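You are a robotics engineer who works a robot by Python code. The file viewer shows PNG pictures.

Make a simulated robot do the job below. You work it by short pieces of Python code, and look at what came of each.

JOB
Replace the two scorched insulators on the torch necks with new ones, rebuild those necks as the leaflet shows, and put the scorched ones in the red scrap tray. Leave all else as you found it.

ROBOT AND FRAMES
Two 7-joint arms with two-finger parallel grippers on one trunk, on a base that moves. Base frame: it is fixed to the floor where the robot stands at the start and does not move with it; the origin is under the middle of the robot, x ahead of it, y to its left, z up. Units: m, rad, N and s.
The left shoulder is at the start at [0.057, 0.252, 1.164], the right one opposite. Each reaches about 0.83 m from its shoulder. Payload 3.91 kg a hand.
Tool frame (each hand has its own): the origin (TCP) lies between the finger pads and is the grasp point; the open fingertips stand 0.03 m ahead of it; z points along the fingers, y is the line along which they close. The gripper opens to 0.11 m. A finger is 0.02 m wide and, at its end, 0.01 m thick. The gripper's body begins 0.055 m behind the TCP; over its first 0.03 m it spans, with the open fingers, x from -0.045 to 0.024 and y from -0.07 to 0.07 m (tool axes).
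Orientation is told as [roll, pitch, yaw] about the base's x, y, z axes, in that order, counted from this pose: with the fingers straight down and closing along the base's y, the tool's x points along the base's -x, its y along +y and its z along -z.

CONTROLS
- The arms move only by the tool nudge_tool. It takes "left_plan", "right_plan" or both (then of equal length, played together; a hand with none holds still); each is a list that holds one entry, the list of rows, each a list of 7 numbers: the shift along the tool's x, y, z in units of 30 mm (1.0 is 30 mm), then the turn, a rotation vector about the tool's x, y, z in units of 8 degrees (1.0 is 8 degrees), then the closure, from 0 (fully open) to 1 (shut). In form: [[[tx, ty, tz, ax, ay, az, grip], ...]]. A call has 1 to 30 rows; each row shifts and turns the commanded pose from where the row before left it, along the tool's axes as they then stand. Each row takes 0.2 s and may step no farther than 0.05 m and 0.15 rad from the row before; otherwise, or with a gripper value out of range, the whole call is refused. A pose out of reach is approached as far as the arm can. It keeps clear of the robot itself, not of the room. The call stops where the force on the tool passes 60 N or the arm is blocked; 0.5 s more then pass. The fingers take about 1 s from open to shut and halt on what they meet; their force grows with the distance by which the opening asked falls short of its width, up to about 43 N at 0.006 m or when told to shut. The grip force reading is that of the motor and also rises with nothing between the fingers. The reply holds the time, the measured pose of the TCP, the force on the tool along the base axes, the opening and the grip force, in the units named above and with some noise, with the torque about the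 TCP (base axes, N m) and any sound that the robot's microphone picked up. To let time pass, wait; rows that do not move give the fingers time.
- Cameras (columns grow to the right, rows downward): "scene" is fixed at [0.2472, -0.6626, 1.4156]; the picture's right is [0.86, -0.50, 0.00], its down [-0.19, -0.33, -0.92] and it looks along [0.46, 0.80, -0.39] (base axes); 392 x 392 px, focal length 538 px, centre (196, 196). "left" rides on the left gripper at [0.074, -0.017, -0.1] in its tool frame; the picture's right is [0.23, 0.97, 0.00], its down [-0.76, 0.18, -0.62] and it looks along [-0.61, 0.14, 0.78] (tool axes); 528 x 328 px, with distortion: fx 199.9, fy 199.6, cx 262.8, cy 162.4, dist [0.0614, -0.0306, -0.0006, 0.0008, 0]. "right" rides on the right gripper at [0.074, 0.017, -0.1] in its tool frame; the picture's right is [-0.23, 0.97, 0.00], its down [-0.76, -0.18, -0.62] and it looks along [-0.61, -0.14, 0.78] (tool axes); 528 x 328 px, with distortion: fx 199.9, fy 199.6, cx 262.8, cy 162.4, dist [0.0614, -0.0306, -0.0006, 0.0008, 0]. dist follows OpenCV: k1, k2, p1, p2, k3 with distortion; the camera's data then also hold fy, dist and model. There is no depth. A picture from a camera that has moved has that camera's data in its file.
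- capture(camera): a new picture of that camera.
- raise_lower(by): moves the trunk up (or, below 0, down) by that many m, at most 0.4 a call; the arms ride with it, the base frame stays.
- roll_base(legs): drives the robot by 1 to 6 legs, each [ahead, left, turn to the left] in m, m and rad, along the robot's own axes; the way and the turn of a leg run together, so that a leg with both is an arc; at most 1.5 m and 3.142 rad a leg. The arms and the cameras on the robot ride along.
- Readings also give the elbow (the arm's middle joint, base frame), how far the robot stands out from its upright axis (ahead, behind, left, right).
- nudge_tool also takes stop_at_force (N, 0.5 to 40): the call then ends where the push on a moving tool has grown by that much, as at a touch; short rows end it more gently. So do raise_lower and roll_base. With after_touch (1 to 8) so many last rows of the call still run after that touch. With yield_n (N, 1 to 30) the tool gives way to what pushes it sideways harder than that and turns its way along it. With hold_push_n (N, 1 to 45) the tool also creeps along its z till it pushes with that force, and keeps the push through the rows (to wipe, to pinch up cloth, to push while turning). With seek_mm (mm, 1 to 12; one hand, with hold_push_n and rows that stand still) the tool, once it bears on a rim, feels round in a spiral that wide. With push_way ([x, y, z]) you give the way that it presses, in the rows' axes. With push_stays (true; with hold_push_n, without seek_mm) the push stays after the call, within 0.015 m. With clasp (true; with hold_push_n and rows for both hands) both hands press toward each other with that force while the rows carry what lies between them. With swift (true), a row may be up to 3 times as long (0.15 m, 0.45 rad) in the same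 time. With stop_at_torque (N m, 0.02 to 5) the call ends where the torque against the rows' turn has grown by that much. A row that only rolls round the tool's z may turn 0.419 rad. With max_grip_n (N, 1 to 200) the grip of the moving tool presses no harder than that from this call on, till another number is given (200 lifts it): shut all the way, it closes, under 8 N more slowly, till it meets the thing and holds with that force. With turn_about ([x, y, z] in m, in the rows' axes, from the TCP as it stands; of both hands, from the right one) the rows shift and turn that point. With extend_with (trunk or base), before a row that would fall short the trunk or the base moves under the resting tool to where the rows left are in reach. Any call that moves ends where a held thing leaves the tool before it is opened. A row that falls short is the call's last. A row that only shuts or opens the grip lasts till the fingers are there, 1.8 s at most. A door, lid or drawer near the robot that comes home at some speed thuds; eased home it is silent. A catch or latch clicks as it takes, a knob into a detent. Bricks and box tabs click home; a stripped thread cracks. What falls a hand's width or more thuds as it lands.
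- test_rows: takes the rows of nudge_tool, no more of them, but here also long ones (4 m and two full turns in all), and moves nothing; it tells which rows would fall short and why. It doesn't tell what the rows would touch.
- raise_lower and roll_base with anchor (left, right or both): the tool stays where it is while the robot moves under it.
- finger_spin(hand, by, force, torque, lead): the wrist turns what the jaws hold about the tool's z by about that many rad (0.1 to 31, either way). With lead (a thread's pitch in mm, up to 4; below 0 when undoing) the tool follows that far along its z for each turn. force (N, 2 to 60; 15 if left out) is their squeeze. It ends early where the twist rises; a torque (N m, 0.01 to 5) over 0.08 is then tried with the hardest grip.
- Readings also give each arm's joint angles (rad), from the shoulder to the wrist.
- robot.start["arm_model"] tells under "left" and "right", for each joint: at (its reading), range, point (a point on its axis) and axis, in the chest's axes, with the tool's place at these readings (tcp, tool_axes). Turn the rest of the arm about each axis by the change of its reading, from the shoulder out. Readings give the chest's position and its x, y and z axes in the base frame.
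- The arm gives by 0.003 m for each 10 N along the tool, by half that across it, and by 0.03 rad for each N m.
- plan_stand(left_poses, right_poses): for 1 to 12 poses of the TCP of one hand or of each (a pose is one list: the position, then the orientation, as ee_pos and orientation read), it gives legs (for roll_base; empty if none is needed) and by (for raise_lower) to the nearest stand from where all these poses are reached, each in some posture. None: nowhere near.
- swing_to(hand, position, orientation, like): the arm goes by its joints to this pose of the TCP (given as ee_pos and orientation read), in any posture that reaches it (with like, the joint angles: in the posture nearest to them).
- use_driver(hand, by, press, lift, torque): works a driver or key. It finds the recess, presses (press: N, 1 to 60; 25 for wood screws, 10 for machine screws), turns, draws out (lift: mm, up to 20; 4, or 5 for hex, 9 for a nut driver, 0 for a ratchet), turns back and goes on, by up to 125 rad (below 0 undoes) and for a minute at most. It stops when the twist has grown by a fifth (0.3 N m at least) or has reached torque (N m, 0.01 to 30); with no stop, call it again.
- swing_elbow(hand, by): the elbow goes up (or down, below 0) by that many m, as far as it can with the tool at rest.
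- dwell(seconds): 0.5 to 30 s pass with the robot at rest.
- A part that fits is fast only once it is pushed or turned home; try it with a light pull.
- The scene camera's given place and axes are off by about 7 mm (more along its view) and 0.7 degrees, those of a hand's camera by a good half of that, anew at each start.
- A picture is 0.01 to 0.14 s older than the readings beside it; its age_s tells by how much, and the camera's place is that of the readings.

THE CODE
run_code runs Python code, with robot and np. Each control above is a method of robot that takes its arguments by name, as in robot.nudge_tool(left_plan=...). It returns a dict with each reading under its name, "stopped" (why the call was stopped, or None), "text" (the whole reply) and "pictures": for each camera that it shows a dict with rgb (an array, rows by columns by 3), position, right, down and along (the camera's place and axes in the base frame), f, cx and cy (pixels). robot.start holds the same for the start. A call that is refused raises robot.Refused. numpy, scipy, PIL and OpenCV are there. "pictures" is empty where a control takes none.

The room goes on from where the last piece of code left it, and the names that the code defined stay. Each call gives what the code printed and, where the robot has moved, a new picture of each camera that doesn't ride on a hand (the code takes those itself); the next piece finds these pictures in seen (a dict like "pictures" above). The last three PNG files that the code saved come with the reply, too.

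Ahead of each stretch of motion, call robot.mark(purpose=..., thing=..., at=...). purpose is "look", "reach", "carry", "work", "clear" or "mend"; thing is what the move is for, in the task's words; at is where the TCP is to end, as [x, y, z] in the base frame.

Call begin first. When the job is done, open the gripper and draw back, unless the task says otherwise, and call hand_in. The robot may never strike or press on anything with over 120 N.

Request:
begin()

```text
The code runs in /workdir/runs/start0.
time_s: 0.0
left_ee_pos: [0.3625, 0.0494, 1.2914]
left_orientation: [-0.002, 0.001, 0.0]
left_wrist_force: [-0.7, -0.6, -0.2]
left_moment: [0.03, -0.01, 0.04]
left_finger_gap: 0.1099
left_grip_force: 0.1
left_joint angles: [2.517, 0.291, -1.203, 1.62, -0.984, 2.005, -1.583]
left_elbow: [0.3343, 0.3212, 1.3382]
right_ee_pos: [0.3588, -0.242, 1.2097]
right_orientation: [0.0, 0.0, -0.001]
right_wrist_force: [0.9, -0.5, 0.8]
right_moment: [-0.02, -0.02, 0.02]
right_finger_gap: 0.1101
right_grip_force: 0.2
right_joint angles: [0.22, 2.443, 0.665, 2.056, -0.675, 1.426, -2.33]
right_elbow: [0.1338, -0.451, 1.4176]
trunk travel left (down, up): [-0.425, 0.089]
robot x, y, heading: [0.0029, 0.0035, 0.001]
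stands out: [0.424, 0.28, 0.391, 0.53]
chest position: [0.0385, -0.0017, 1.1715]
chest axes: [[0.913, 0.0, -0.4079], [0.0, 1.0, 0.0], [0.4079, 0.0, 0.913]]
at 0 s; pictures: scene
```

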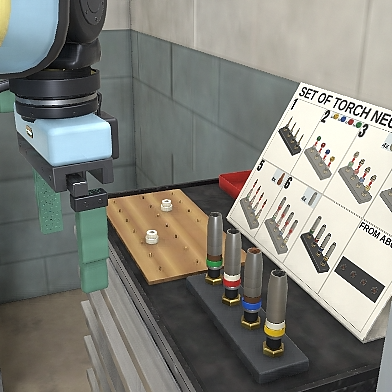

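```python
from PIL import Image
import json
print(robot.start.keys())
print({k:v for k,v in robot.start.items() if k not in('pictures','text')})
def cap(c):
    r=robot.capture(camera=c)
    return r['pictures'][c]
def save(p,name,s=2,box=None):
    im=Image.fromarray(np.asarray(p['rgb']).astype(np.uint8))
    if box: im=im.crop(box)
    im=im.resize((int(im.width*s),int(im.height*s)),Image.LANCZOS); im.save(name)
P0={}
for c in ['scene','left','right']:
    P0[c]=cap(c)
    print(c,{k:v for k,v in P0[c].items() if k!='rgb'})
    save(P0[c],c+'0.png',3 if c=='scene' else 2.5)
```

```text
dict_keys(['stopped', 'text', 'time_s', 'left_ee_pos', 'left_orientation', 'left_wrist_force', 'left_moment', 'left_finger_gap', 'left_grip_force', 'left_joint angles', 'left_elbow', 'right_ee_pos', 'right_orientation', 'right_wrist_force', 'right_moment', 'right_finger_gap', 'right_grip_force', 'right_joint angles', 'right_elbow', 'trunk travel left (down, up)', 'robot x, y, heading', 'stands out', 'chest position', 'chest axes', 'pictures', 'arm_model'])
{'stopped': None, 'time_s': 0.0, 'left_ee_pos': [0.3625, 0.0494, 1.2914], 'left_orientation': [-0.002, 0.001, 0.0], 'left_wrist_force': [-0.7, -0.6, -0.2], 'left_moment': [0.03, -0.01, 0.04], 'left_finger_gap': 0.1099, 'left_grip_force': 0.1, 'left_joint angles': [2.517, 0.291, -1.203, 1.62, -0.984, 2.005, -1.583], 'left_elbow': [0.3343, 0.3212, 1.3382], 'right_ee_pos': [0.3588, -0.242, 1.2097], 'right_orientation': [0.0, 0.0, -0.001], 'right_wrist_force': [0.9, -0.5, 0.8], 'right_moment': [-0.02, -0.02, 0.02], 'right_finger_gap': 0.1101, 'right_grip_force': 0.2, 'right_joint angles': [0.22, 2.443, 0.665, 2.056, -0.675, 1.426, -2.33], 'right_elbow': [0.1338, -0.451, 1.4176], 'trunk travel left (down, up)': [-0.425, 0.089], 'robot x, y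, heading': [0.0029, 0.0035, 0.001], 'stands out': [0.424, 0.28, 0.391, 0.53], 'chest position': [0.0385, -0.0017, 1.1715], 'chest axes': [[0.913, 0.0, -0.4079], [0.0, 1.0, 0.0], [0.4079, 0.0, 0.913]], 'arm_model': {'left': {'at': [2.51659, 0.2913, -1.2034, 1.61879, -0.98489, 2.00469, -1.58232], 'range': [[-1.15192, 2.96706], [-0.40143, 2.56563], [-2.56563, 2.56563], [0.03491, 2.51327], [-2.86234, 2.86234], [-2.00713, 2.00713], [-3.00197, 3.00197]], 'point': [[0.02, 0.182, 0.0], [0.02, 0.252, 0.0], [0.076, 0.2807, 0.0776], [0.2025, 0.3208, 0.2713], [0.2033, 0.2389, 0.3335], [0.1696, 0.0495, 0.4149], [0.192, 0.0495, 0.3647]], 'axis': [[0.0, -1.0, 0.0], [-0.8109, 0.0, 0.5852], [-0.5605, -0.2872, -0.7768], [0.8172, -0.3441, -0.4625], [0.1612, 0.9067, -0.3897], [0.9129, 0.013, 0.4079], [-0.4079, 0.0014, 0.913]], 'slides': [False, False, False, False, False, False, False], 'tcp': [0.2471, 0.0493, 0.2415], 'tool_axes': [[-0.913, -0.0015, -0.4079], [-0.0008, 1.0, -0.0019], [0.4079, -0.0014, -0.913]]}, 'right': {'at': [0.21921, 2.44294, 0.66567, 2.05565, -0.67579, 1.42593, -2.32932], 'range': [[-1.15192, 2.96706], [-0.40143, 2.56563], [-2.56563, 2.56563], [0.03491, 2.51327], [-2.86234, 2.86234], [-2.00713, 2.00713], [-3.00197, 3.00197]], 'point': [[0.02, -0.182, 0.0], [0.02, -0.252, 0.0], [0.0034, -0.3162, 0.0746], [-0.015, -0.4519, 0.2655], [0.057, -0.3917, 0.3075], [0.1991, -0.2417, 0.338], [0.2216, -0.2417, 0.2878]], 'axis': [[0.0, -1.0, 0.0], [-0.9761, 0.0, -0.2175], [-0.1665, -0.6432, 0.7474], [-0.7128, 0.6023, 0.3595], [0.6804, 0.7182, 0.146], [-0.6626, 0.6879, -0.296], [0.4079, 0.0, -0.913]], 'slides': [False, False, False, False, False, False, False], 'tcp': [0.2766, -0.2417, 0.1645], 'tool_axes': [[-0.913, 0.0001, -0.4079], [0.0, 1.0, 0.0001], [0.4079, 0.0, -0.913]]}}}
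scene {'position': array([ 0.2472, -0.6626,  1.4156]), 'right': array([ 0.865 , -0.5017,  0.    ]), 'down': array([-0.1933, -0.3332, -0.9228]), 'along': array([ 0.463 ,  0.7983, -0.3852]), 'f': 538.5, 'cx': 196.0, 'cy': 196.0, 'age_s': 0.027}
left {'position': array([0.2893, 0.0327, 1.3905]), 'right': array([-0.2281,  0.9736, -0.0019]), 'down': array([0.7626, 0.1799, 0.6213]), 'along': array([ 0.6053,  0.1404, -0.7835]), 'f': 199.9, 'cx': 262.8, 'cy': 162.4, 'fy': 199.6, 'dist': array([ 0.0614, -0.0306, -0.0006,  0.0008,  0.    ]), 'model': 'radial', 'age_s': 0.03}
right {'position': array([ 0.2836, -0.2248,  1.3101]), 'right': array([2.254e-01, 9.742e-01, 3.000e-04]), 'down': array([ 0.7611, -0.1762,  0.6243]), 'along': array([ 0.6083, -0.1405, -0.7811]), 'f': 199.9, 'cx': 262.8, 'cy': 162.4, 'fy': 199.6, 'dist': array([ 0.0614, -0.0306, -0.0006,  0.0008,  0.    ]), 'model': 'radial', 'age_s': 0.024}
at 0 s; pictures: scene0.png, left0.png, right0.png
```

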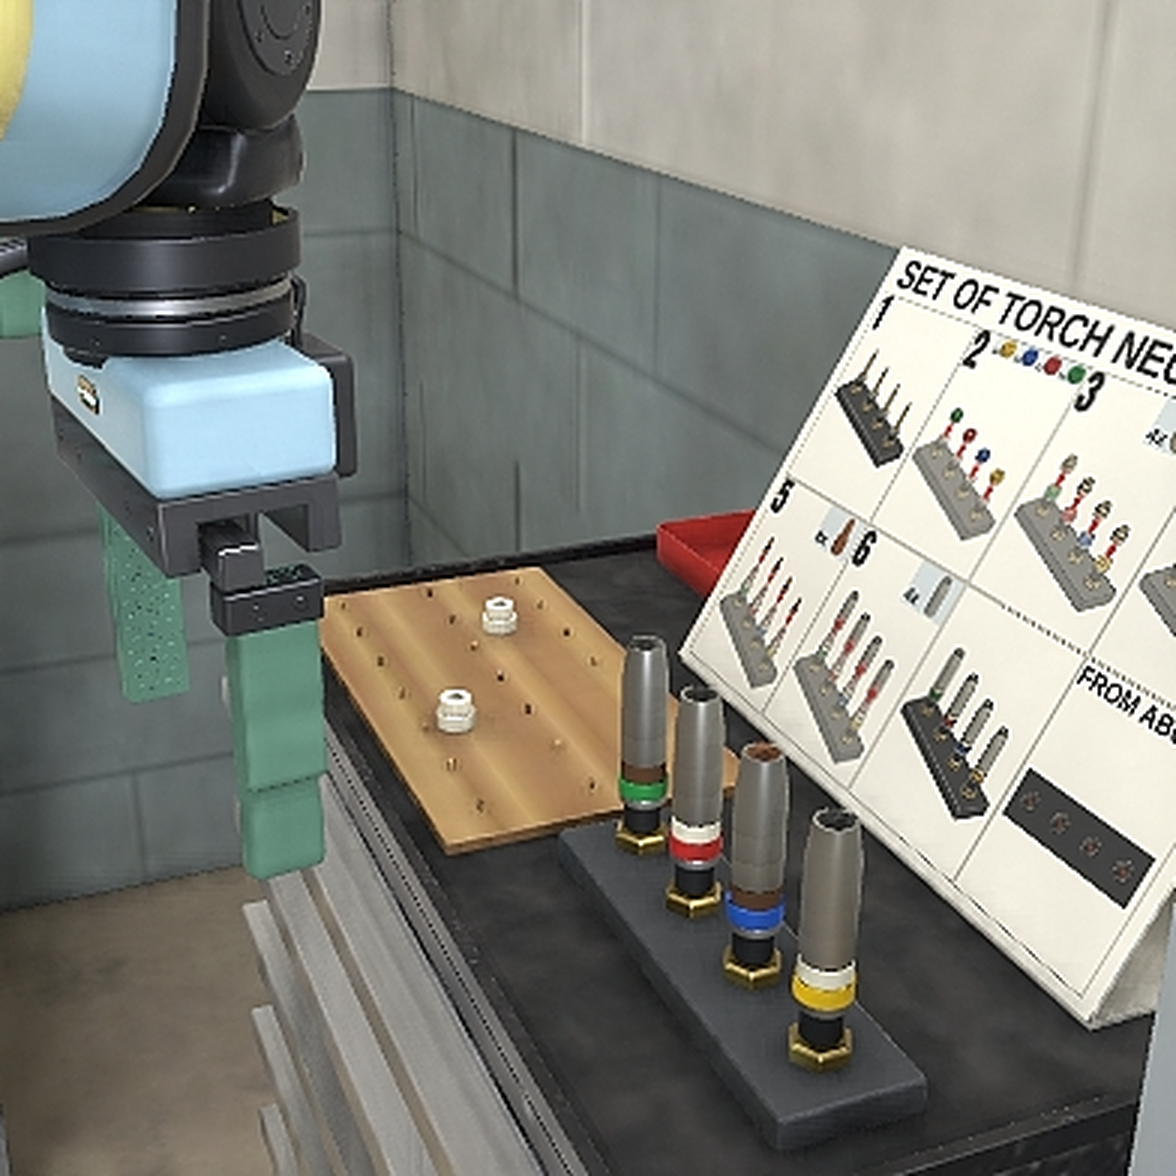

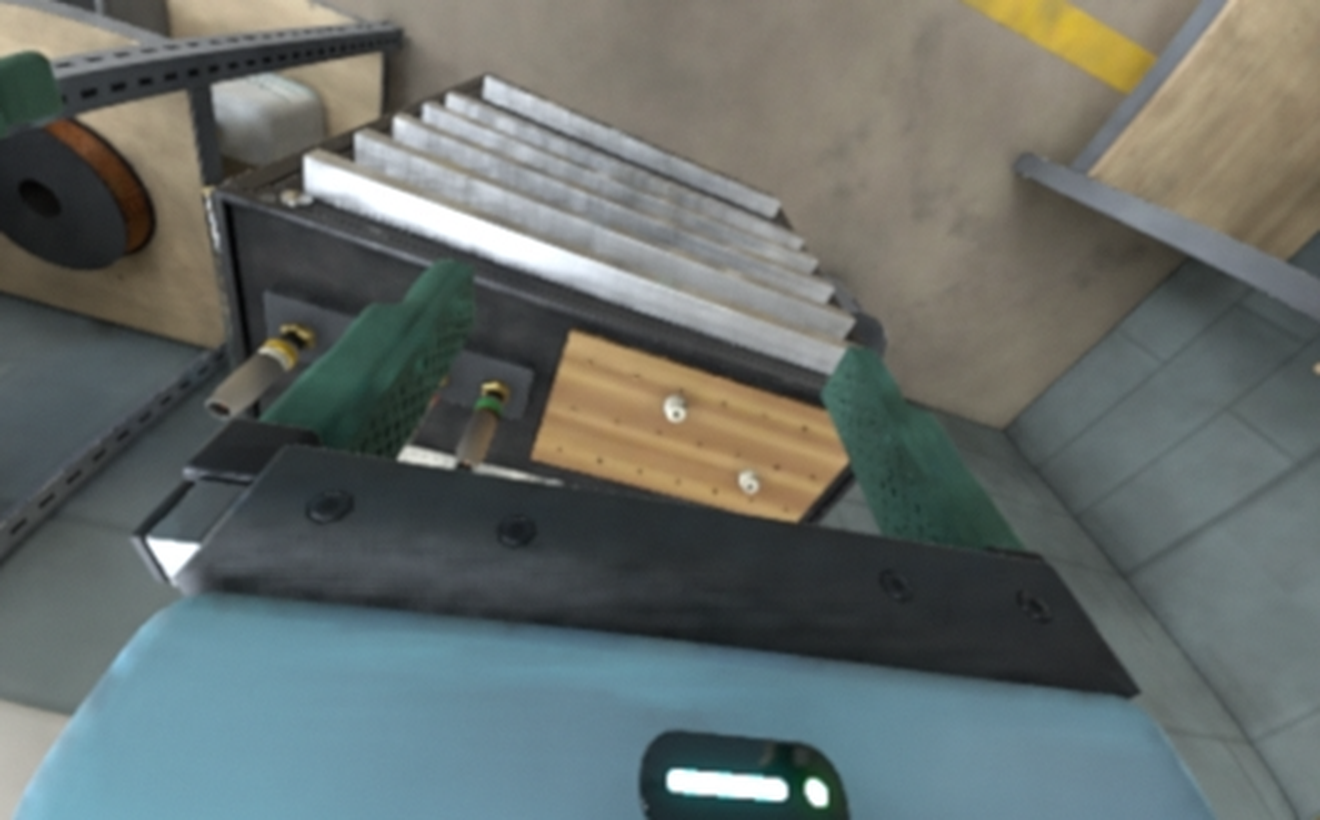

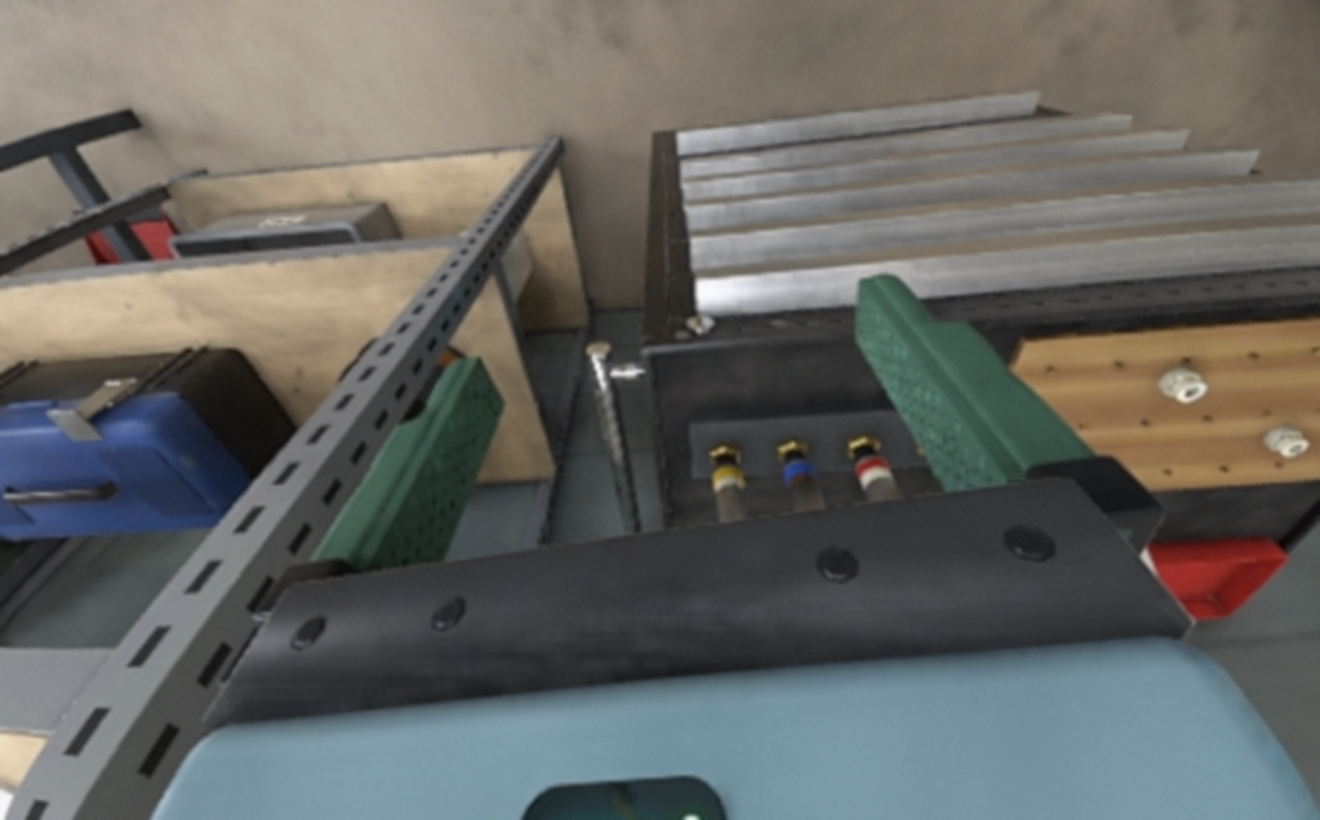

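```python
def avg(c,n=8):
    ps=[cap(c) for i in range(n)]
    p=dict(ps[-1]); p['rgb']=np.mean([q['rgb'].astype(float) for q in ps],0).round().clip(0,255).astype(np.uint8)
    return p
S0=avg('scene',12)
save(S0,'a.png',7,(222,75,392,255))
save(S0,'b.png',7,(222,160,392,345))
save(S0,'c.png',7,(180,200,320,385))
```

```text
at 0 s; pictures: a.png, b.png, c.png
```

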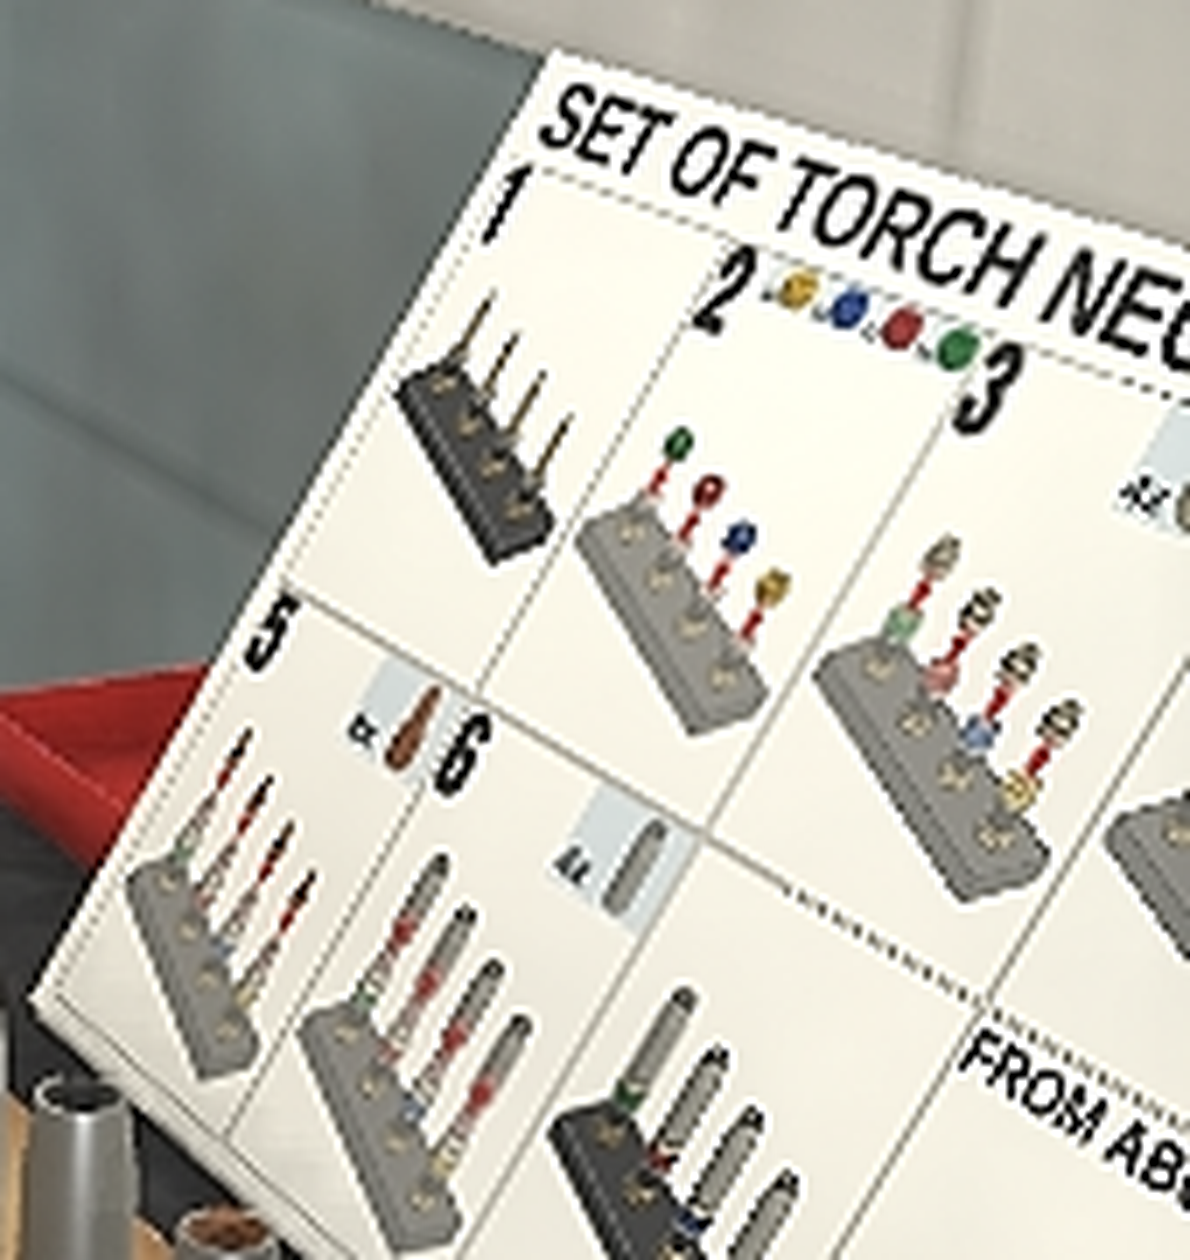

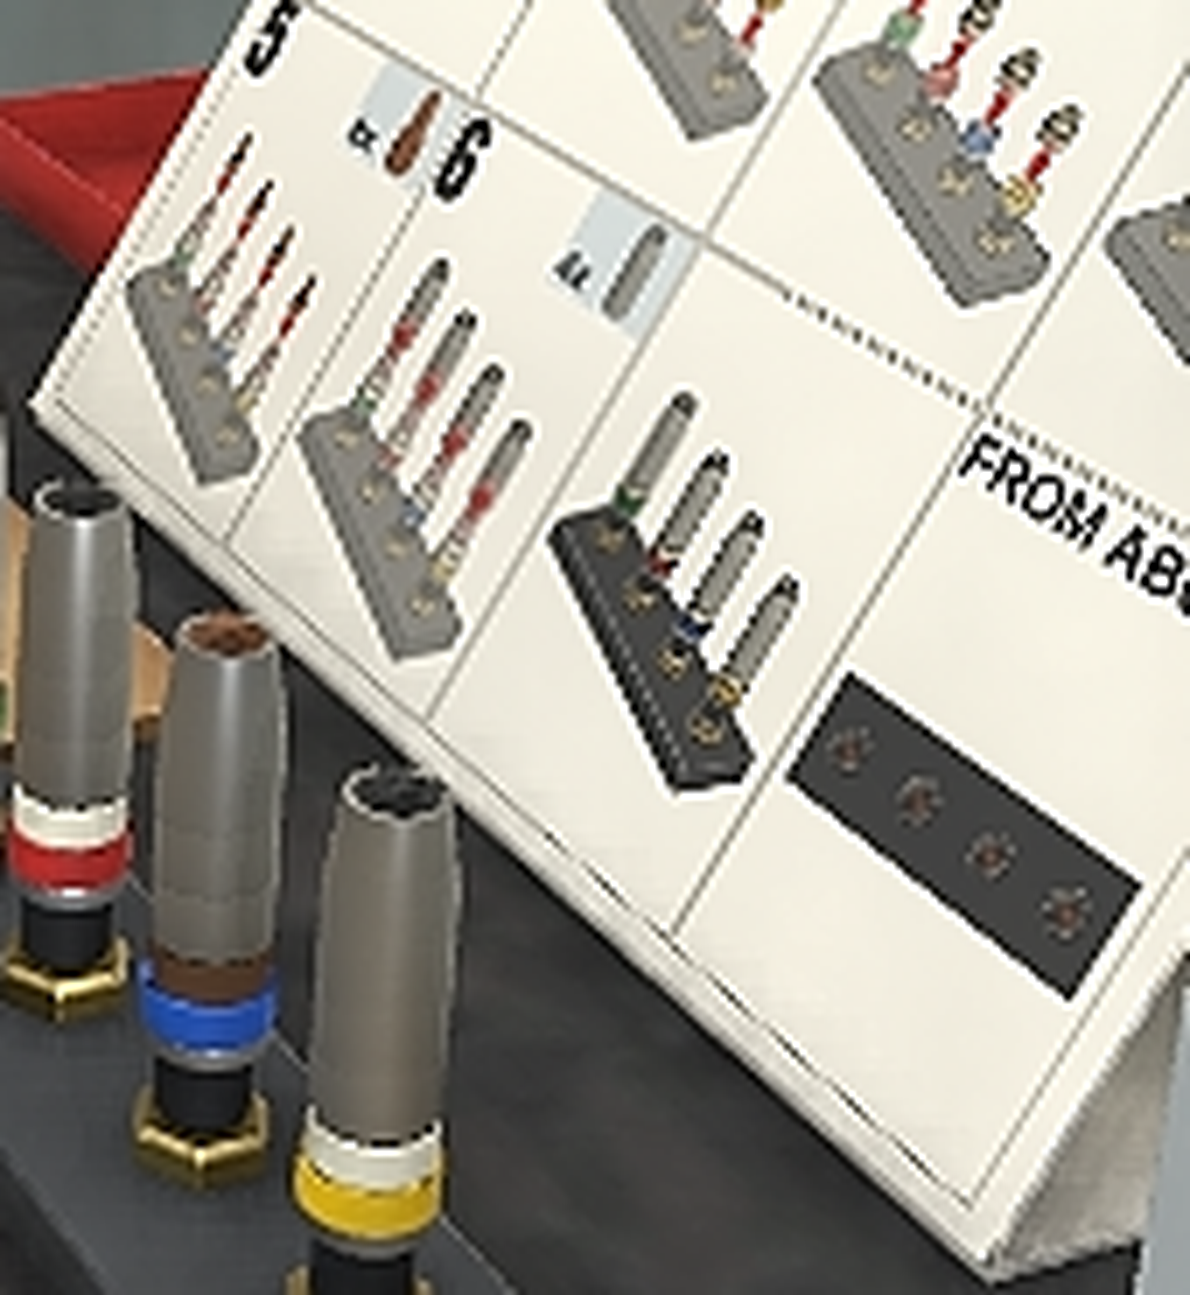

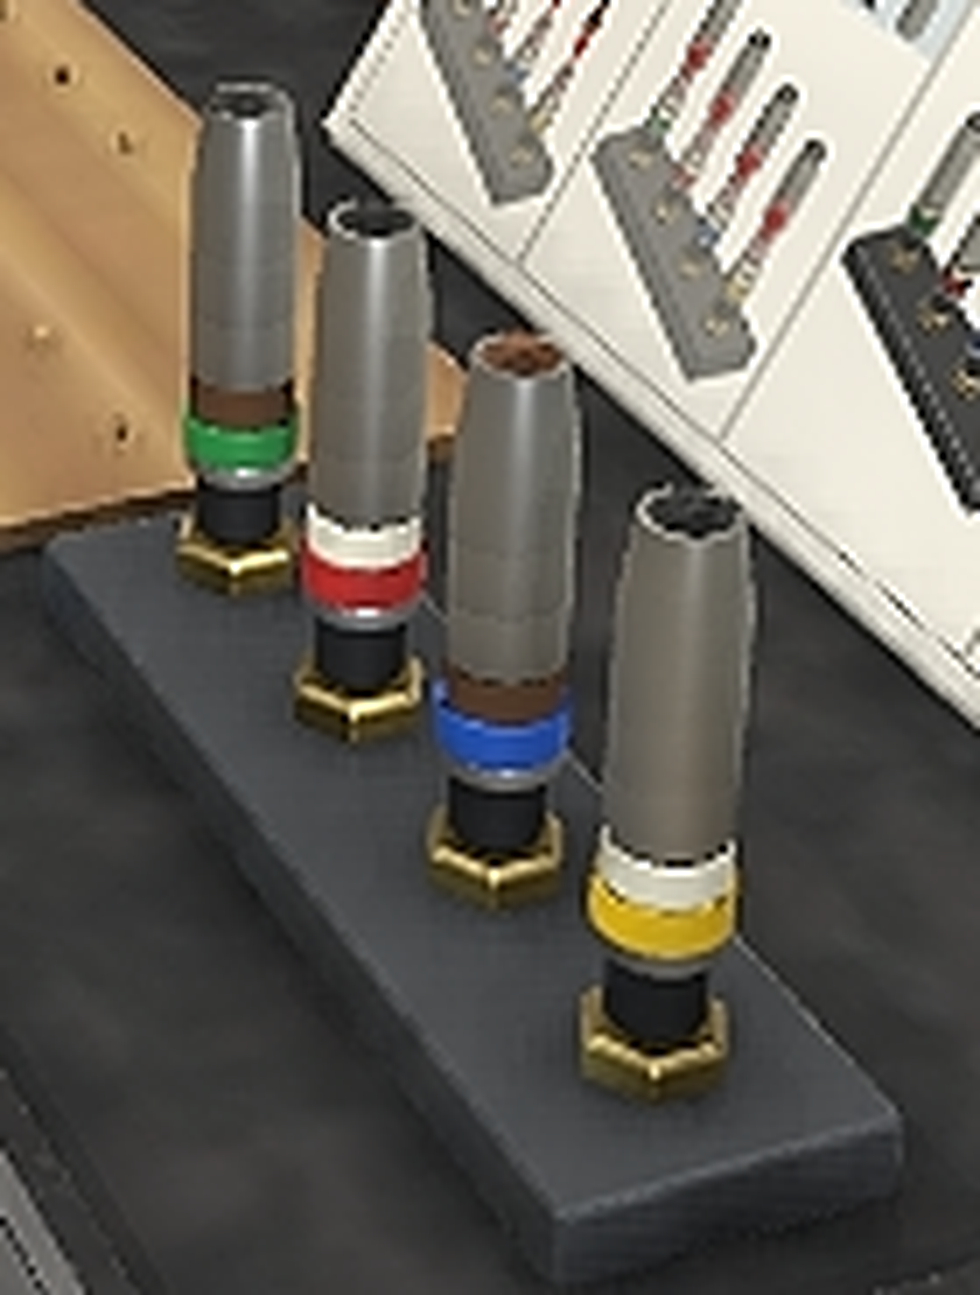

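```python
import cv2
from scipy.spatial.transform import Rotation as Rot
from scipy.optimize import least_squares
np.set_printoptions(precision=4,suppress=True,linewidth=150)
def camR(p): return np.array([p['right'],p['down'],p['along']],float)
def Kd(p):
    K=np.array([[p['f'],0,p['cx']],[0,p.get('fy',p['f']),p['cy']],[0,0,1]],float)
    return K,np.array(p.get('dist',np.zeros(5)),float)
def ray(p,u,v):
    K,d=Kd(p)
    x=cv2.undistortPointsIter(np.array([[[u,v]]],float),K,d,None,None,(3,50,1e-9))[0,0]
    r=camR(p).T@np.array([x[0],x[1],1.]); return np.array(p['position'],float),r/np.linalg.norm(r)
def proj(p,X):
    K,d=Kd(p); X=np.atleast_2d(np.array(X,float))
    Xc=(X-np.array(p['position']))@camR(p).T
    return cv2.projectPoints(Xc.reshape(-1,1,3),np.zeros(3),np.zeros(3),K,d)[0].reshape(-1,2).squeeze()
def tri(obs):
    A=np.zeros((3,3));b=np.zeros(3)
    for p,u,v in obs:
        o,r=ray(p,u,v);M=np.eye(3)-np.outer(r,r);A+=M;b+=M@o
    X=np.linalg.solve(A,b)
    return X,[proj(p,X)-[u,v] for p,u,v in obs]
def onz(p,u,v,z):
    o,r=ray(p,u,v);return o+r*(z-o[2])/r[2]
S,L,R=P0['scene'],P0['left'],P0['right']
def s(u,v): return (S,u/3,v/3)
def l(u,v): return (L,u/2.5,v/2.5)
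def r_(u,v): return (R,u/2.5,v/2.5)
for n,o in dict(ynut=[s(821,1047),l(296,335),r_(725,452)],bnut=[s(752,966),r_(793,450)],rnut=[s(694,900),r_(864,445)],gnut=[s(641,837),l(495,390)],
  ytop=[s(837,820),l(217,408)],gtop=[s(646,642),l(466,465)],
  i1=[s(455,712),l(676,407),r_(1184,385)],i2=[s(499,616),l(749,482),r_(1286,442)],bc=[s(446,848),l(570,331),r_(1023,340)],
  tray=[s(658,527),r_(1270,540)]).items():
    print(n,*tri(o))
L0=avg('left',8);R0=avg('right',8)
save(S0,'a.png',8,(100,175,255,295))
save(L0,'b.png',6,(160,115,360,225))
save(R0,'c.png',5,(260,110,528,260))
```

```text
ynut [ 0.6042 -0.2376  0.9805] [array([-1.0891, -0.1242]), array([0.339 , 1.1372]), array([-0.8614, -0.5609])]
bnut [ 0.6155 -0.1763  0.9803] [array([ 0.6361, -1.1177]), array([-0.2426, -0.6982])]
rnut [ 0.626  -0.1141  0.9767] [array([ 0.7819, -1.4163]), array([-0.3756, -0.9553])]
gnut [ 0.627  -0.0595  0.9791] [array([-0.7563,  0.7891]), array([-0.1198,  0.6549])]
ytop [ 0.6044 -0.2381  1.0878] [array([-0.976 ,  1.2509]), array([-0.2992,  0.9655])]
gtop [ 0.629  -0.0571  1.0859] [array([-1.214 ,  1.6324]), array([-0.3264,  1.3926])]
i1 [0.6123 0.1277 0.975 ] [array([-0.4583, -0.9722]), array([-0.2666,  1.5737]), array([-1.6345, -2.2811])]
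i2 [0.7016 0.2415 0.976 ] [array([ 0.0534, -1.2518]), array([-0.2069,  0.9442]), array([-1.3678, -2.1062])]
bc [0.5492 0.0055 0.9647] [array([ 0.3064, -0.745 ]), array([-0.1528,  0.7103]), array([-0.3973, -1.3951])]
tray [0.8686 0.3051 0.9811] [array([-0.5309,  2.1042]), array([1.4422, 1.8145])]
at 0 s; pictures: a.png, b.png, c.png
```

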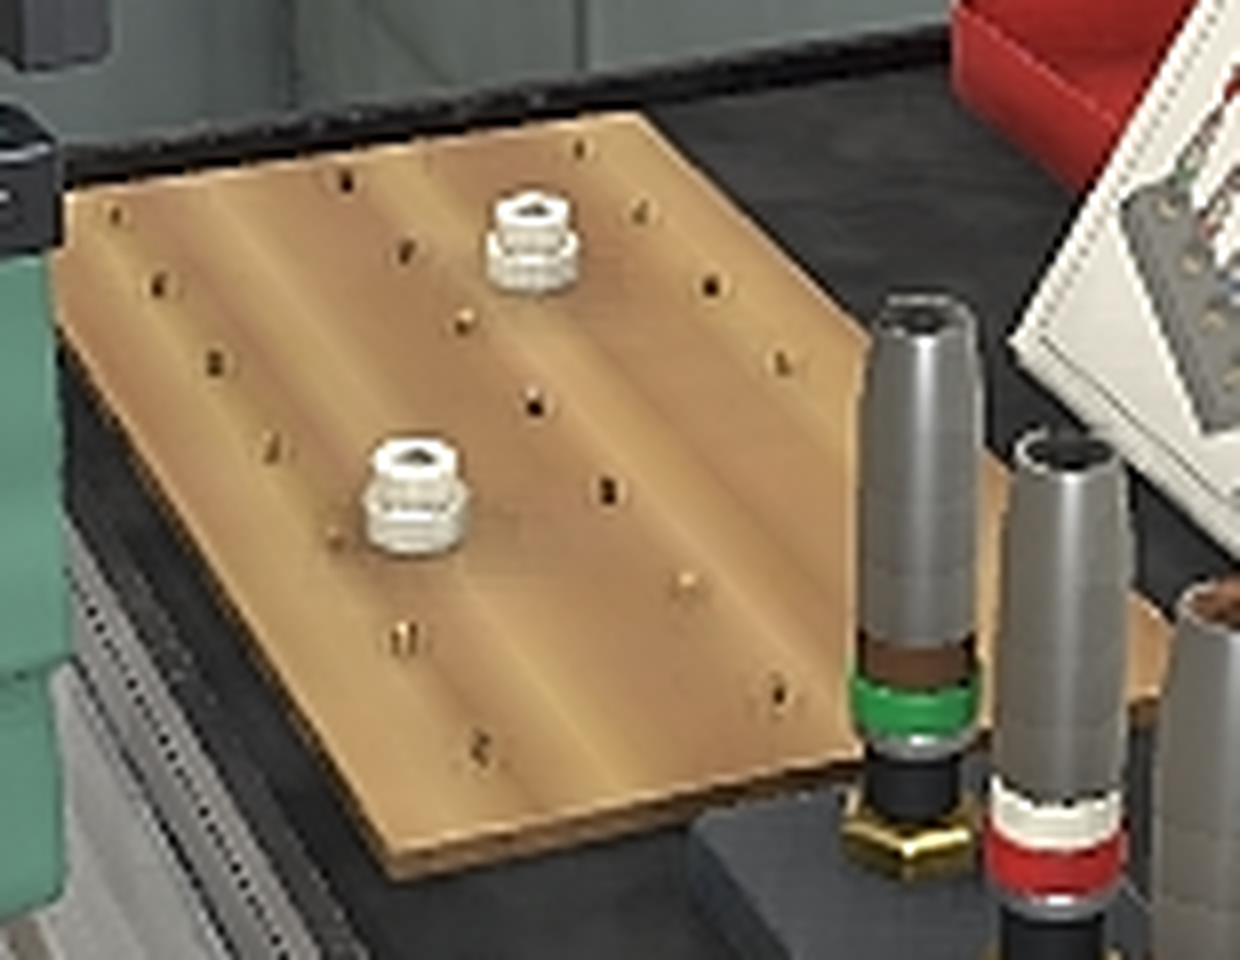

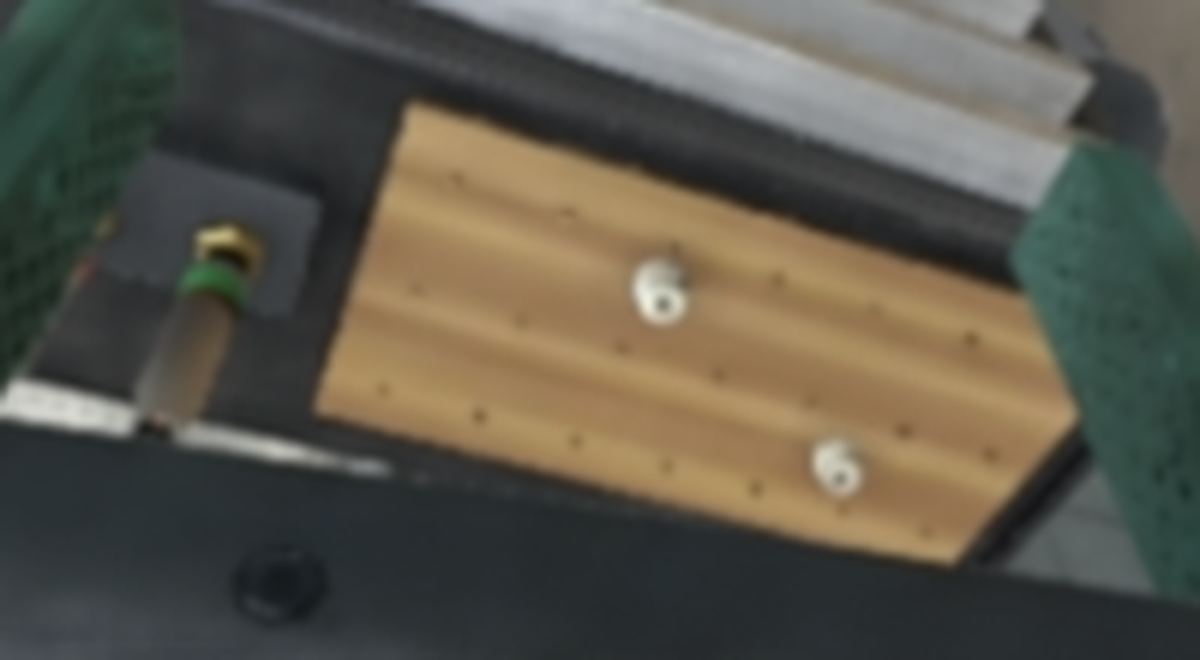

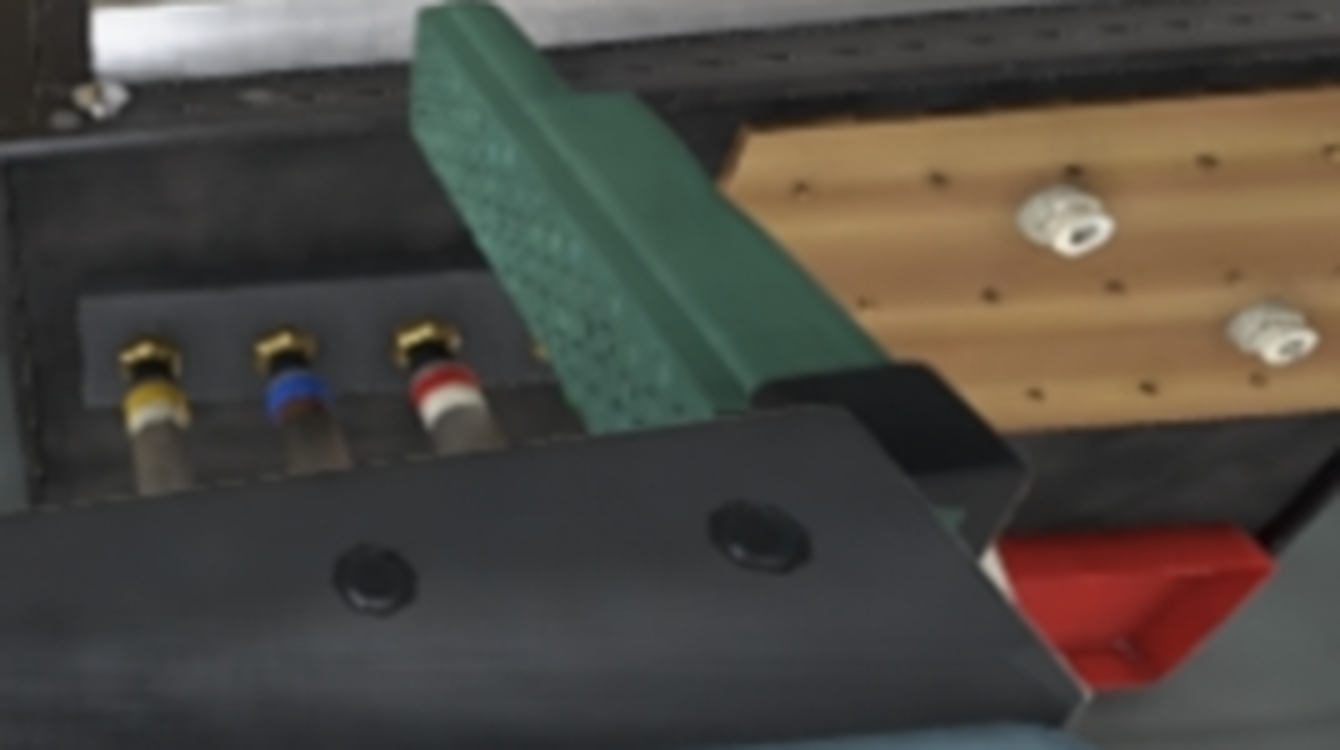

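```python
zt=0.956
print('leaf BL',onz(*s(682,660),zt),'BR',onz(*s(1090,1029),zt))
BL=onz(*s(682,660),zt);BR=onz(*s(1090,1029),zt)
e=(BR-BL)/np.linalg.norm(BR-BL)
o,r=ray(*s(903,246)); t=((BL-o)@e)/(r@e); print('leaf TL',o+t*r)
print('cab corner',*tri([l(212,190),r_(643,348)]))
print('handle end',*tri([l(305,152),r_(694,278)]))
print('handle low end',*tri([l(485,76),r_(677,132)]))
print('handle low end2',*tri([l(780,203),r_(1038,92)]))
print('post foot',*tri([l(402,34),r_(558,140)]), onz(*r_(558,140),0), onz(*l(402,34),0))
pg=[(115,215),(158,287),(215,363),(272,450),(338,540),(404,638),(482,748),(346,182),(405,251),(463,322),(535,405),(608,490),(686,580),(778,693),(580,150),(642,212),(710,287),(782,362)]
for u,v in pg: print(onz(S,100+u/8,175+v/8,0.966))
print('board',[onz(S,100+u/8,175+v/8,0.964) for u,v in [(392,860),(638,114)]])
print('tray', [onz(R,260+u/5,110+v/5,z) for u,v,z in [(1000,540,0.956),(1228,523,0.956),(1275,565,0.985),(1160,683,0.985)]], onz(S,100+953/8,175+90/8,zt))
def P(x,y,z,yaw=0,pitch=0): return [x,y,z,0,pitch,yaw]
for yaw in [-0.13,-0.6,-1.7,1.44]:
    poses=[P(.628,-.058,1.04,yaw),P(.612,-.177,1.04,yaw),P(.612,-.177,1.19,yaw),P(.612,.128,0.995,yaw),P(.70,.24,0.995,yaw)]
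    print(yaw,robot.plan_stand(left_poses=poses)['text'])
    print(yaw,robot.plan_stand(left_poses=poses+[P(.9,.25,1.04,0,-0.5)])['text'])
```

```text
leaf BL [0.7913 0.1505 0.956 ] BR [ 0.737  -0.2648  0.956 ]
leaf TL [0.9396 0.1311 1.2202]
cab corner [ 0.4867 -0.2831  0.9687] [array([-0.3392,  0.982 ]), array([ 0.0036, -1.0193])]
handle end [ 0.4582 -0.234   0.9213] [array([-0.3443,  1.5388]), array([-0.0219, -1.6168])]
handle low end [ 0.456  -0.2307  0.3635] [array([-0.0531,  0.5326]), array([-0.0594, -0.5446])]
handle low end2 [0.5354 0.3365 0.3594] [array([-0.2365,  0.6189]), array([ 0.1593, -0.8414])]
post foot [ 0.4823 -0.5125 -0.0293] [array([-0.0001,  0.2403]), array([-0.0568, -0.2271])] [ 0.479  -0.5064  0.    ] [ 0.4772 -0.5011  0.    ]
[0.6223 0.3278 0.966 ]
[0.6141 0.279  0.966 ]
[0.6086 0.2299 0.966 ]
[0.6011 0.1791 0.966 ]
[0.5953 0.1301 0.966 ]
[0.5885 0.0817 0.966 ]
[0.5822 0.0317 0.966 ]
[0.6846 0.3176 0.966 ]
[0.6783 0.2681 0.966 ]
[0.6717 0.221  0.966 ]
[0.6655 0.1697 0.966 ]
[0.6594 0.1215 0.966 ]
[0.6537 0.0743 0.966 ]
[0.646  0.0209 0.966 ]
[0.7495 0.306  0.966 ]
[0.7436 0.2598 0.966 ]
[0.7355 0.2087 0.966 ]
[0.7288 0.1609 0.966 ]
board [array([0.549, 0.005, 0.964]), array([0.7782, 0.3256, 0.964 ])]
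tray [array([0.8793, 0.2048, 0.956 ]), array([0.8934, 0.3264, 0.956 ]), array([0.8925, 0.3272, 0.985 ]), array([1.0116, 0.3174, 0.985 ])] [0.8754 0.3137 0.956 ]
-0.13 legs: [[0.225, -0.15, 0.0]]
by: 0.0
-0.13 legs: [[0.225, -0.075, 0.0], [0.0, 0.0, -0.262]]
by: 0.0
-0.6 legs: [[0.225, -0.15, 0.0]]
by: 0.0
-0.6 legs: [[0.225, -0.075, 0.0], [0.0, 0.0, -0.262]]
by: 0.0
-1.7 legs: [[0.225, -0.15, 0.0]]
by: 0.0
-1.7 legs: [[0.225, -0.075, 0.0], [0.0, 0.0, -0.262]]
by: 0.0
1.44 legs: [[0.225, -0.15, 0.0]]
by: 0.0
1.44 legs: [[0.225, -0.075, 0.0], [0.0, 0.0, -0.262]]
by: 0.0
at 0 s; pictures: scene
```

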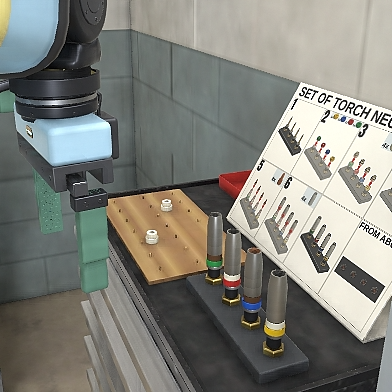

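```python
for u in range(0,529,66):
    print(u,onz(L,u,0,0.3)[:2],onz(L,u,0,0.0)[:2],onz(R,u,0,0.3)[:2],onz(R,u,0,0)[:2])
AM=robot.start['arm_model']
def fk(h,q):
    m=AM[h]; Rm=np.eye(3); t=np.zeros(3); pts=[]
    for i in range(7):
        a=np.array(m['axis'][i]);a=a/np.linalg.norm(a);p=np.array(m['point'][i])
        pts.append(Rm@p+t)
        Ri=Rot.from_rotvec(a*(q[i]-m['at'][i])).as_matrix()
        t=t+Rm@(p-Ri@p); Rm=Rm@Ri
    return Rm@np.array(m['tcp'])+t, Rm@np.array(m['tool_axes']).T, np.array(pts)
R0m=np.diag([-1.,1,-1])
def ori2R(o): return Rot.from_euler('xyz',o).as_matrix()@R0m
def R2ori(Rm): return Rot.from_matrix(Rm@R0m.T).as_euler('xyz')
C=np.array(robot.start['chest axes']).T; cp=np.array(robot.start['chest position'])
for h in ['left','right']:
    p,Rm,pts=fk(h,robot.start[h+'_joint angles']); print(C@p+cp,R2ori(C@Rm)); print((C@pts.T).T+cp)
    p,Rm,pts=fk(h,robot.start[h+'_joint angles']); print(C.T@p+cp)
```

```text
0 [ 0.5101 -1.1073] [ 0.5709 -1.4209] [ 0.0055 -1.2587] [-0.0771 -1.5658]
66 [ 0.4758 -0.7732] [ 0.5271 -0.9949] [ 0.1133 -0.9684] [ 0.0627 -1.1892]
132 [ 0.4168 -0.499 ] [ 0.4519 -0.6452] [ 0.1763 -0.7171] [ 0.1444 -0.8633]
198 [ 0.3531 -0.2319] [ 0.3707 -0.3047] [ 0.2326 -0.4695] [ 0.2174 -0.5421]
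264 [0.2897 0.0354] [0.2898 0.0362] [ 0.2892 -0.2215] [ 0.2909 -0.2205]
330 [0.2285 0.3027] [0.2117 0.377 ] [0.3477 0.0258] [0.3667 0.1002]
396 [0.1677 0.5688] [0.1343 0.7162] [0.4062 0.2722] [0.4426 0.4197]
462 [0.0998 0.8381] [0.0477 1.0597] [0.4601 0.5245] [0.5125 0.747 ]
528 [-0.0149  1.1473] [-0.0986  1.454 ] [0.4914 0.8294] [0.5532 1.1425]
[0.3621 0.0475 1.2912] [-0.0006 -0.0001 -0.0009]
[[0.0568 0.1803 1.1633]
 [0.0568 0.2503 1.1633]
 [0.1395 0.279  1.2114]
 [0.334  0.319  1.3367]
 [0.3599 0.237  1.3932]
 [0.362  0.0476 1.4811]
 [0.362  0.0476 1.4262]]
[0.1652 0.0475 1.4924]
[ 0.3579 -0.2434  1.2089] [0.0002 0.0005 0.0002]
[[ 0.0568 -0.1837  1.1633]
 [ 0.0568 -0.2537  1.1633]
 [ 0.072  -0.3179  1.2382]
 [ 0.1329 -0.4536  1.4201]
 [ 0.2158 -0.3934  1.429 ]
 [ 0.358  -0.2435  1.3989]
 [ 0.3581 -0.2435  1.3439]]
[ 0.2238 -0.2434  1.4344]
at 0 s; pictures: none, as the robot has not moved
```

```python
TH=-0.13
U=np.array([np.cos(TH),np.sin(TH),0]);V=np.array([-np.sin(TH),np.cos(TH),0]);Z=np.array([0,0,1.])
def W(u,v,z): return u*U+v*V+z*Z
def uvz(X): X=np.array(X); return np.array([X@U,X@V,X[2]])
def Rz(a): return Rot.from_euler('z',a).as_matrix()
def ik(h,p,Rm,q0,Cc,cc,w=0.02):
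    rg=np.array(AM[h]['range']); q0=np.clip(q0,rg[:,0]+1e-3,rg[:,1]-1e-3)
    def f(q,w):
        a,b,_=fk(h,q)
        return np.r_[(Cc@a+cc-p)*10,Rot.from_matrix(Rm.T@Cc@b).as_rotvec()*2,w*(q-q0)]
    s_=least_squares(f,q0,bounds=(rg[:,0],rg[:,1]),args=(w,))
    return s_.x,np.linalg.norm(s_.fun[:3])/10,np.linalg.norm(s_.fun[3:6])/2
for (u0,v0) in [(0.15,0.0),(0.15,-0.06)]:
    Cc=Rz(TH)@C; cc=W(u0,v0,0)+Rz(TH)@np.array([0.0356,-0.0052,1.1715])
    q=np.array(robot.start['left_joint angles'])
    print(u0,v0)
    for n,(u,v,z,yaw,pit) in dict(look=(.62,-.02,1.22,0,-0.5),gh=(.63,.024,1.16,1.57,0),gl=(.63,.024,1.04,1.57,0),bh=(.63,-.096,1.16,1.57,0),bl=(.63,-.096,1.04,1.57,0),p1=(.59,.13,0.995,1.57,0),i1=(.59,.206,0.995,1.57,0),i2=(.664,.331,0.995,1.57,0),tr=(.87,.38,1.02,0.2,-0.6)).items():
        q,ep,er=ik('left',W(u,v,z),ori2R([0,pit,yaw+TH]),q,Cc,cc)
        print(n,q.round(2),round(ep,4),round(er,3),uvz(Cc@fk('left',q)[2][3]+cc).round(2))
    q,ep,er=ik('right',np.array(robot.start['right_ee_pos']),ori2R([0,0,0]),np.array(robot.start['right_joint angles']),Cc,cc)
    print('right',q.round(2),ep,er,Cc@fk('right',q)[2][3]+cc)
```

```text
0.15 0.0
look [ 2.48  0.19 -1.43  1.66 -1.57  1.71 -1.67] 0.0 0.0 [0.5  0.28 1.32]
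gh [ 2.41  0.25 -1.58  1.47 -1.18  1.71 -0.33] 0.0 0.0 [0.51 0.3  1.3 ]
gl [ 2.24  0.29 -1.69  1.62 -1.34  1.52 -0.26] 0.0 0.0 [0.52 0.31 1.24]
bh [ 2.4  -0.11 -1.56  1.09 -1.19  1.72 -0.34] 0.0 0.0 [0.5  0.18 1.29]
bl [ 2.22 -0.07 -1.68  1.27 -1.31  1.53 -0.25] 0.0 0.0 [0.53 0.19 1.24]
p1 [ 2.21  0.63 -1.77  1.97 -1.43  1.44 -0.25] 0.0 0.0 [0.48 0.42 1.22]
i1 [ 2.23  0.84 -1.79  2.03 -1.45  1.46 -0.41] 0.0 0.0 [0.44 0.48 1.21]
i2 [ 2.21  0.98 -1.81  1.7  -1.45  1.5  -0.87] 0.0 0.0 [0.41 0.51 1.2 ]
tr [ 2.18  0.72 -1.89  1.13 -1.74  0.98 -2.42] 0.0 0.0 [0.47 0.44 1.2 ]
right [ 0.41  2.44  0.84  2.34 -0.46  1.38 -2.21] 7.382178846874392e-06 2.2728164316704398e-05 [ 0.1656 -0.4806  1.4317]
0.15 -0.06
look [ 2.44  0.36 -1.4   1.8  -1.58  1.74 -1.71] 0.0 0.0 [0.49 0.28 1.31]
gh [ 2.39  0.42 -1.56  1.58 -1.2   1.74 -0.37] 0.0 0.0 [0.49 0.29 1.29]
gl [ 2.22  0.46 -1.66  1.73 -1.37  1.55 -0.31] 0.0 0.0 [0.51 0.31 1.23]
bh [ 2.38  0.08 -1.54  1.31 -1.21  1.73 -0.31] 0.0 0.0 [0.51 0.18 1.29]
bl [ 2.21  0.12 -1.66  1.47 -1.35  1.54 -0.23] 0.0 0.0 [0.53 0.2  1.23]
p1 [ 2.19  0.8  -1.74  2.02 -1.46  1.49 -0.37] 0.0 0.0 [0.45 0.41 1.21]
i1 [ 2.2   1.   -1.76  2.04 -1.48  1.51 -0.55] 0.0 0.0 [0.4  0.45 1.2 ]
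i2 [ 2.18  1.07 -1.77  1.63 -1.48  1.54 -1.02] 0.0 0.0 [0.39 0.47 1.19]
tr [ 2.13  0.78 -1.8   1.03 -1.71  0.97 -2.61] 0.0001 0.0 [0.46 0.4  1.19]
right [ 0.23  2.57  1.07  2.28 -0.45  1.32 -2.04] 1.9204589634603124e-05 7.861956815670101e-05 [ 0.2097 -0.5079  1.4487]
at 0 s; pictures: none, as the robot has not moved
```

```python
last=None
def show(r,h='left'):
    global last
    last=r
    print('t',r['time_s'],'stop',r['stopped'],'uvz',uvz(r[h+'_ee_pos']),'ori',r[h+'_orientation'],'F',uvz(r[h+'_wrist_force']).round(1),'M',r[h+'_moment'],'gap',r[h+'_finger_gap'],'gf',r[h+'_grip_force'])
robot.mark(purpose='reach',thing='torch neck with the green ring',at=list(W(0.51,0.03,1.29)))
r=robot.roll_base(legs=[[0.15,-0.025,-0.133]],anchor='right')
print(r['text']); show(r)
L1=avg('left',6); save(L1,'a.png',2.5)
R1=avg('right',6); save(R1,'b.png',2.5)
```

```text
time_s: 3.5
left_ee_pos: [0.4946, -0.024, 1.2918]
left_orientation: [-0.001, -0.002, -0.115]
left_wrist_force: [-0.9, -0.2, 0.2]
left_moment: [0.01, 0.0, 0.01]
left_finger_gap: 0.1099
left_grip_force: 0.1
left_joint angles: [2.517, 0.291, -1.203, 1.62, -0.984, 2.005, -1.583]
left_elbow: [0.4979, 0.2514, 1.335]
right_ee_pos: [0.3601, -0.2443, 1.2097]
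right_orientation: [0.001, 0.003, -0.006]
right_wrist_force: [-0.4, 0.5, -0.3]
right_moment: [-0.02, 0.03, 0.03]
right_finger_gap: 0.1101
right_grip_force: 0.0
right_joint angles: [0.363, 2.456, 0.846, 2.309, -0.487, 1.374, -2.196]
right_elbow: [0.1684, -0.4836, 1.4333]
trunk travel left (down, up): [-0.425, 0.089]
robot x, y, heading: [0.1281, -0.0352, -0.114]
stands out: [0.424, 0.28, 0.391, 0.523]
chest position: [0.1666, -0.0349, 1.1724]
chest axes: [[0.9067, -0.1069, -0.408], [0.117, 0.9931, 0.0], [0.4052, -0.0478, 0.913]]
cut short: leg 1
t 3.5 stop None uvz [0.4935 0.0403 1.2918] ori [-0.001, -0.002, -0.115] F [-0.9 -0.3  0.2] M [0.01, 0.0, 0.01] gap 0.1099 gf 0.1
at 4 s; pictures: scene, a.png, b.png
```

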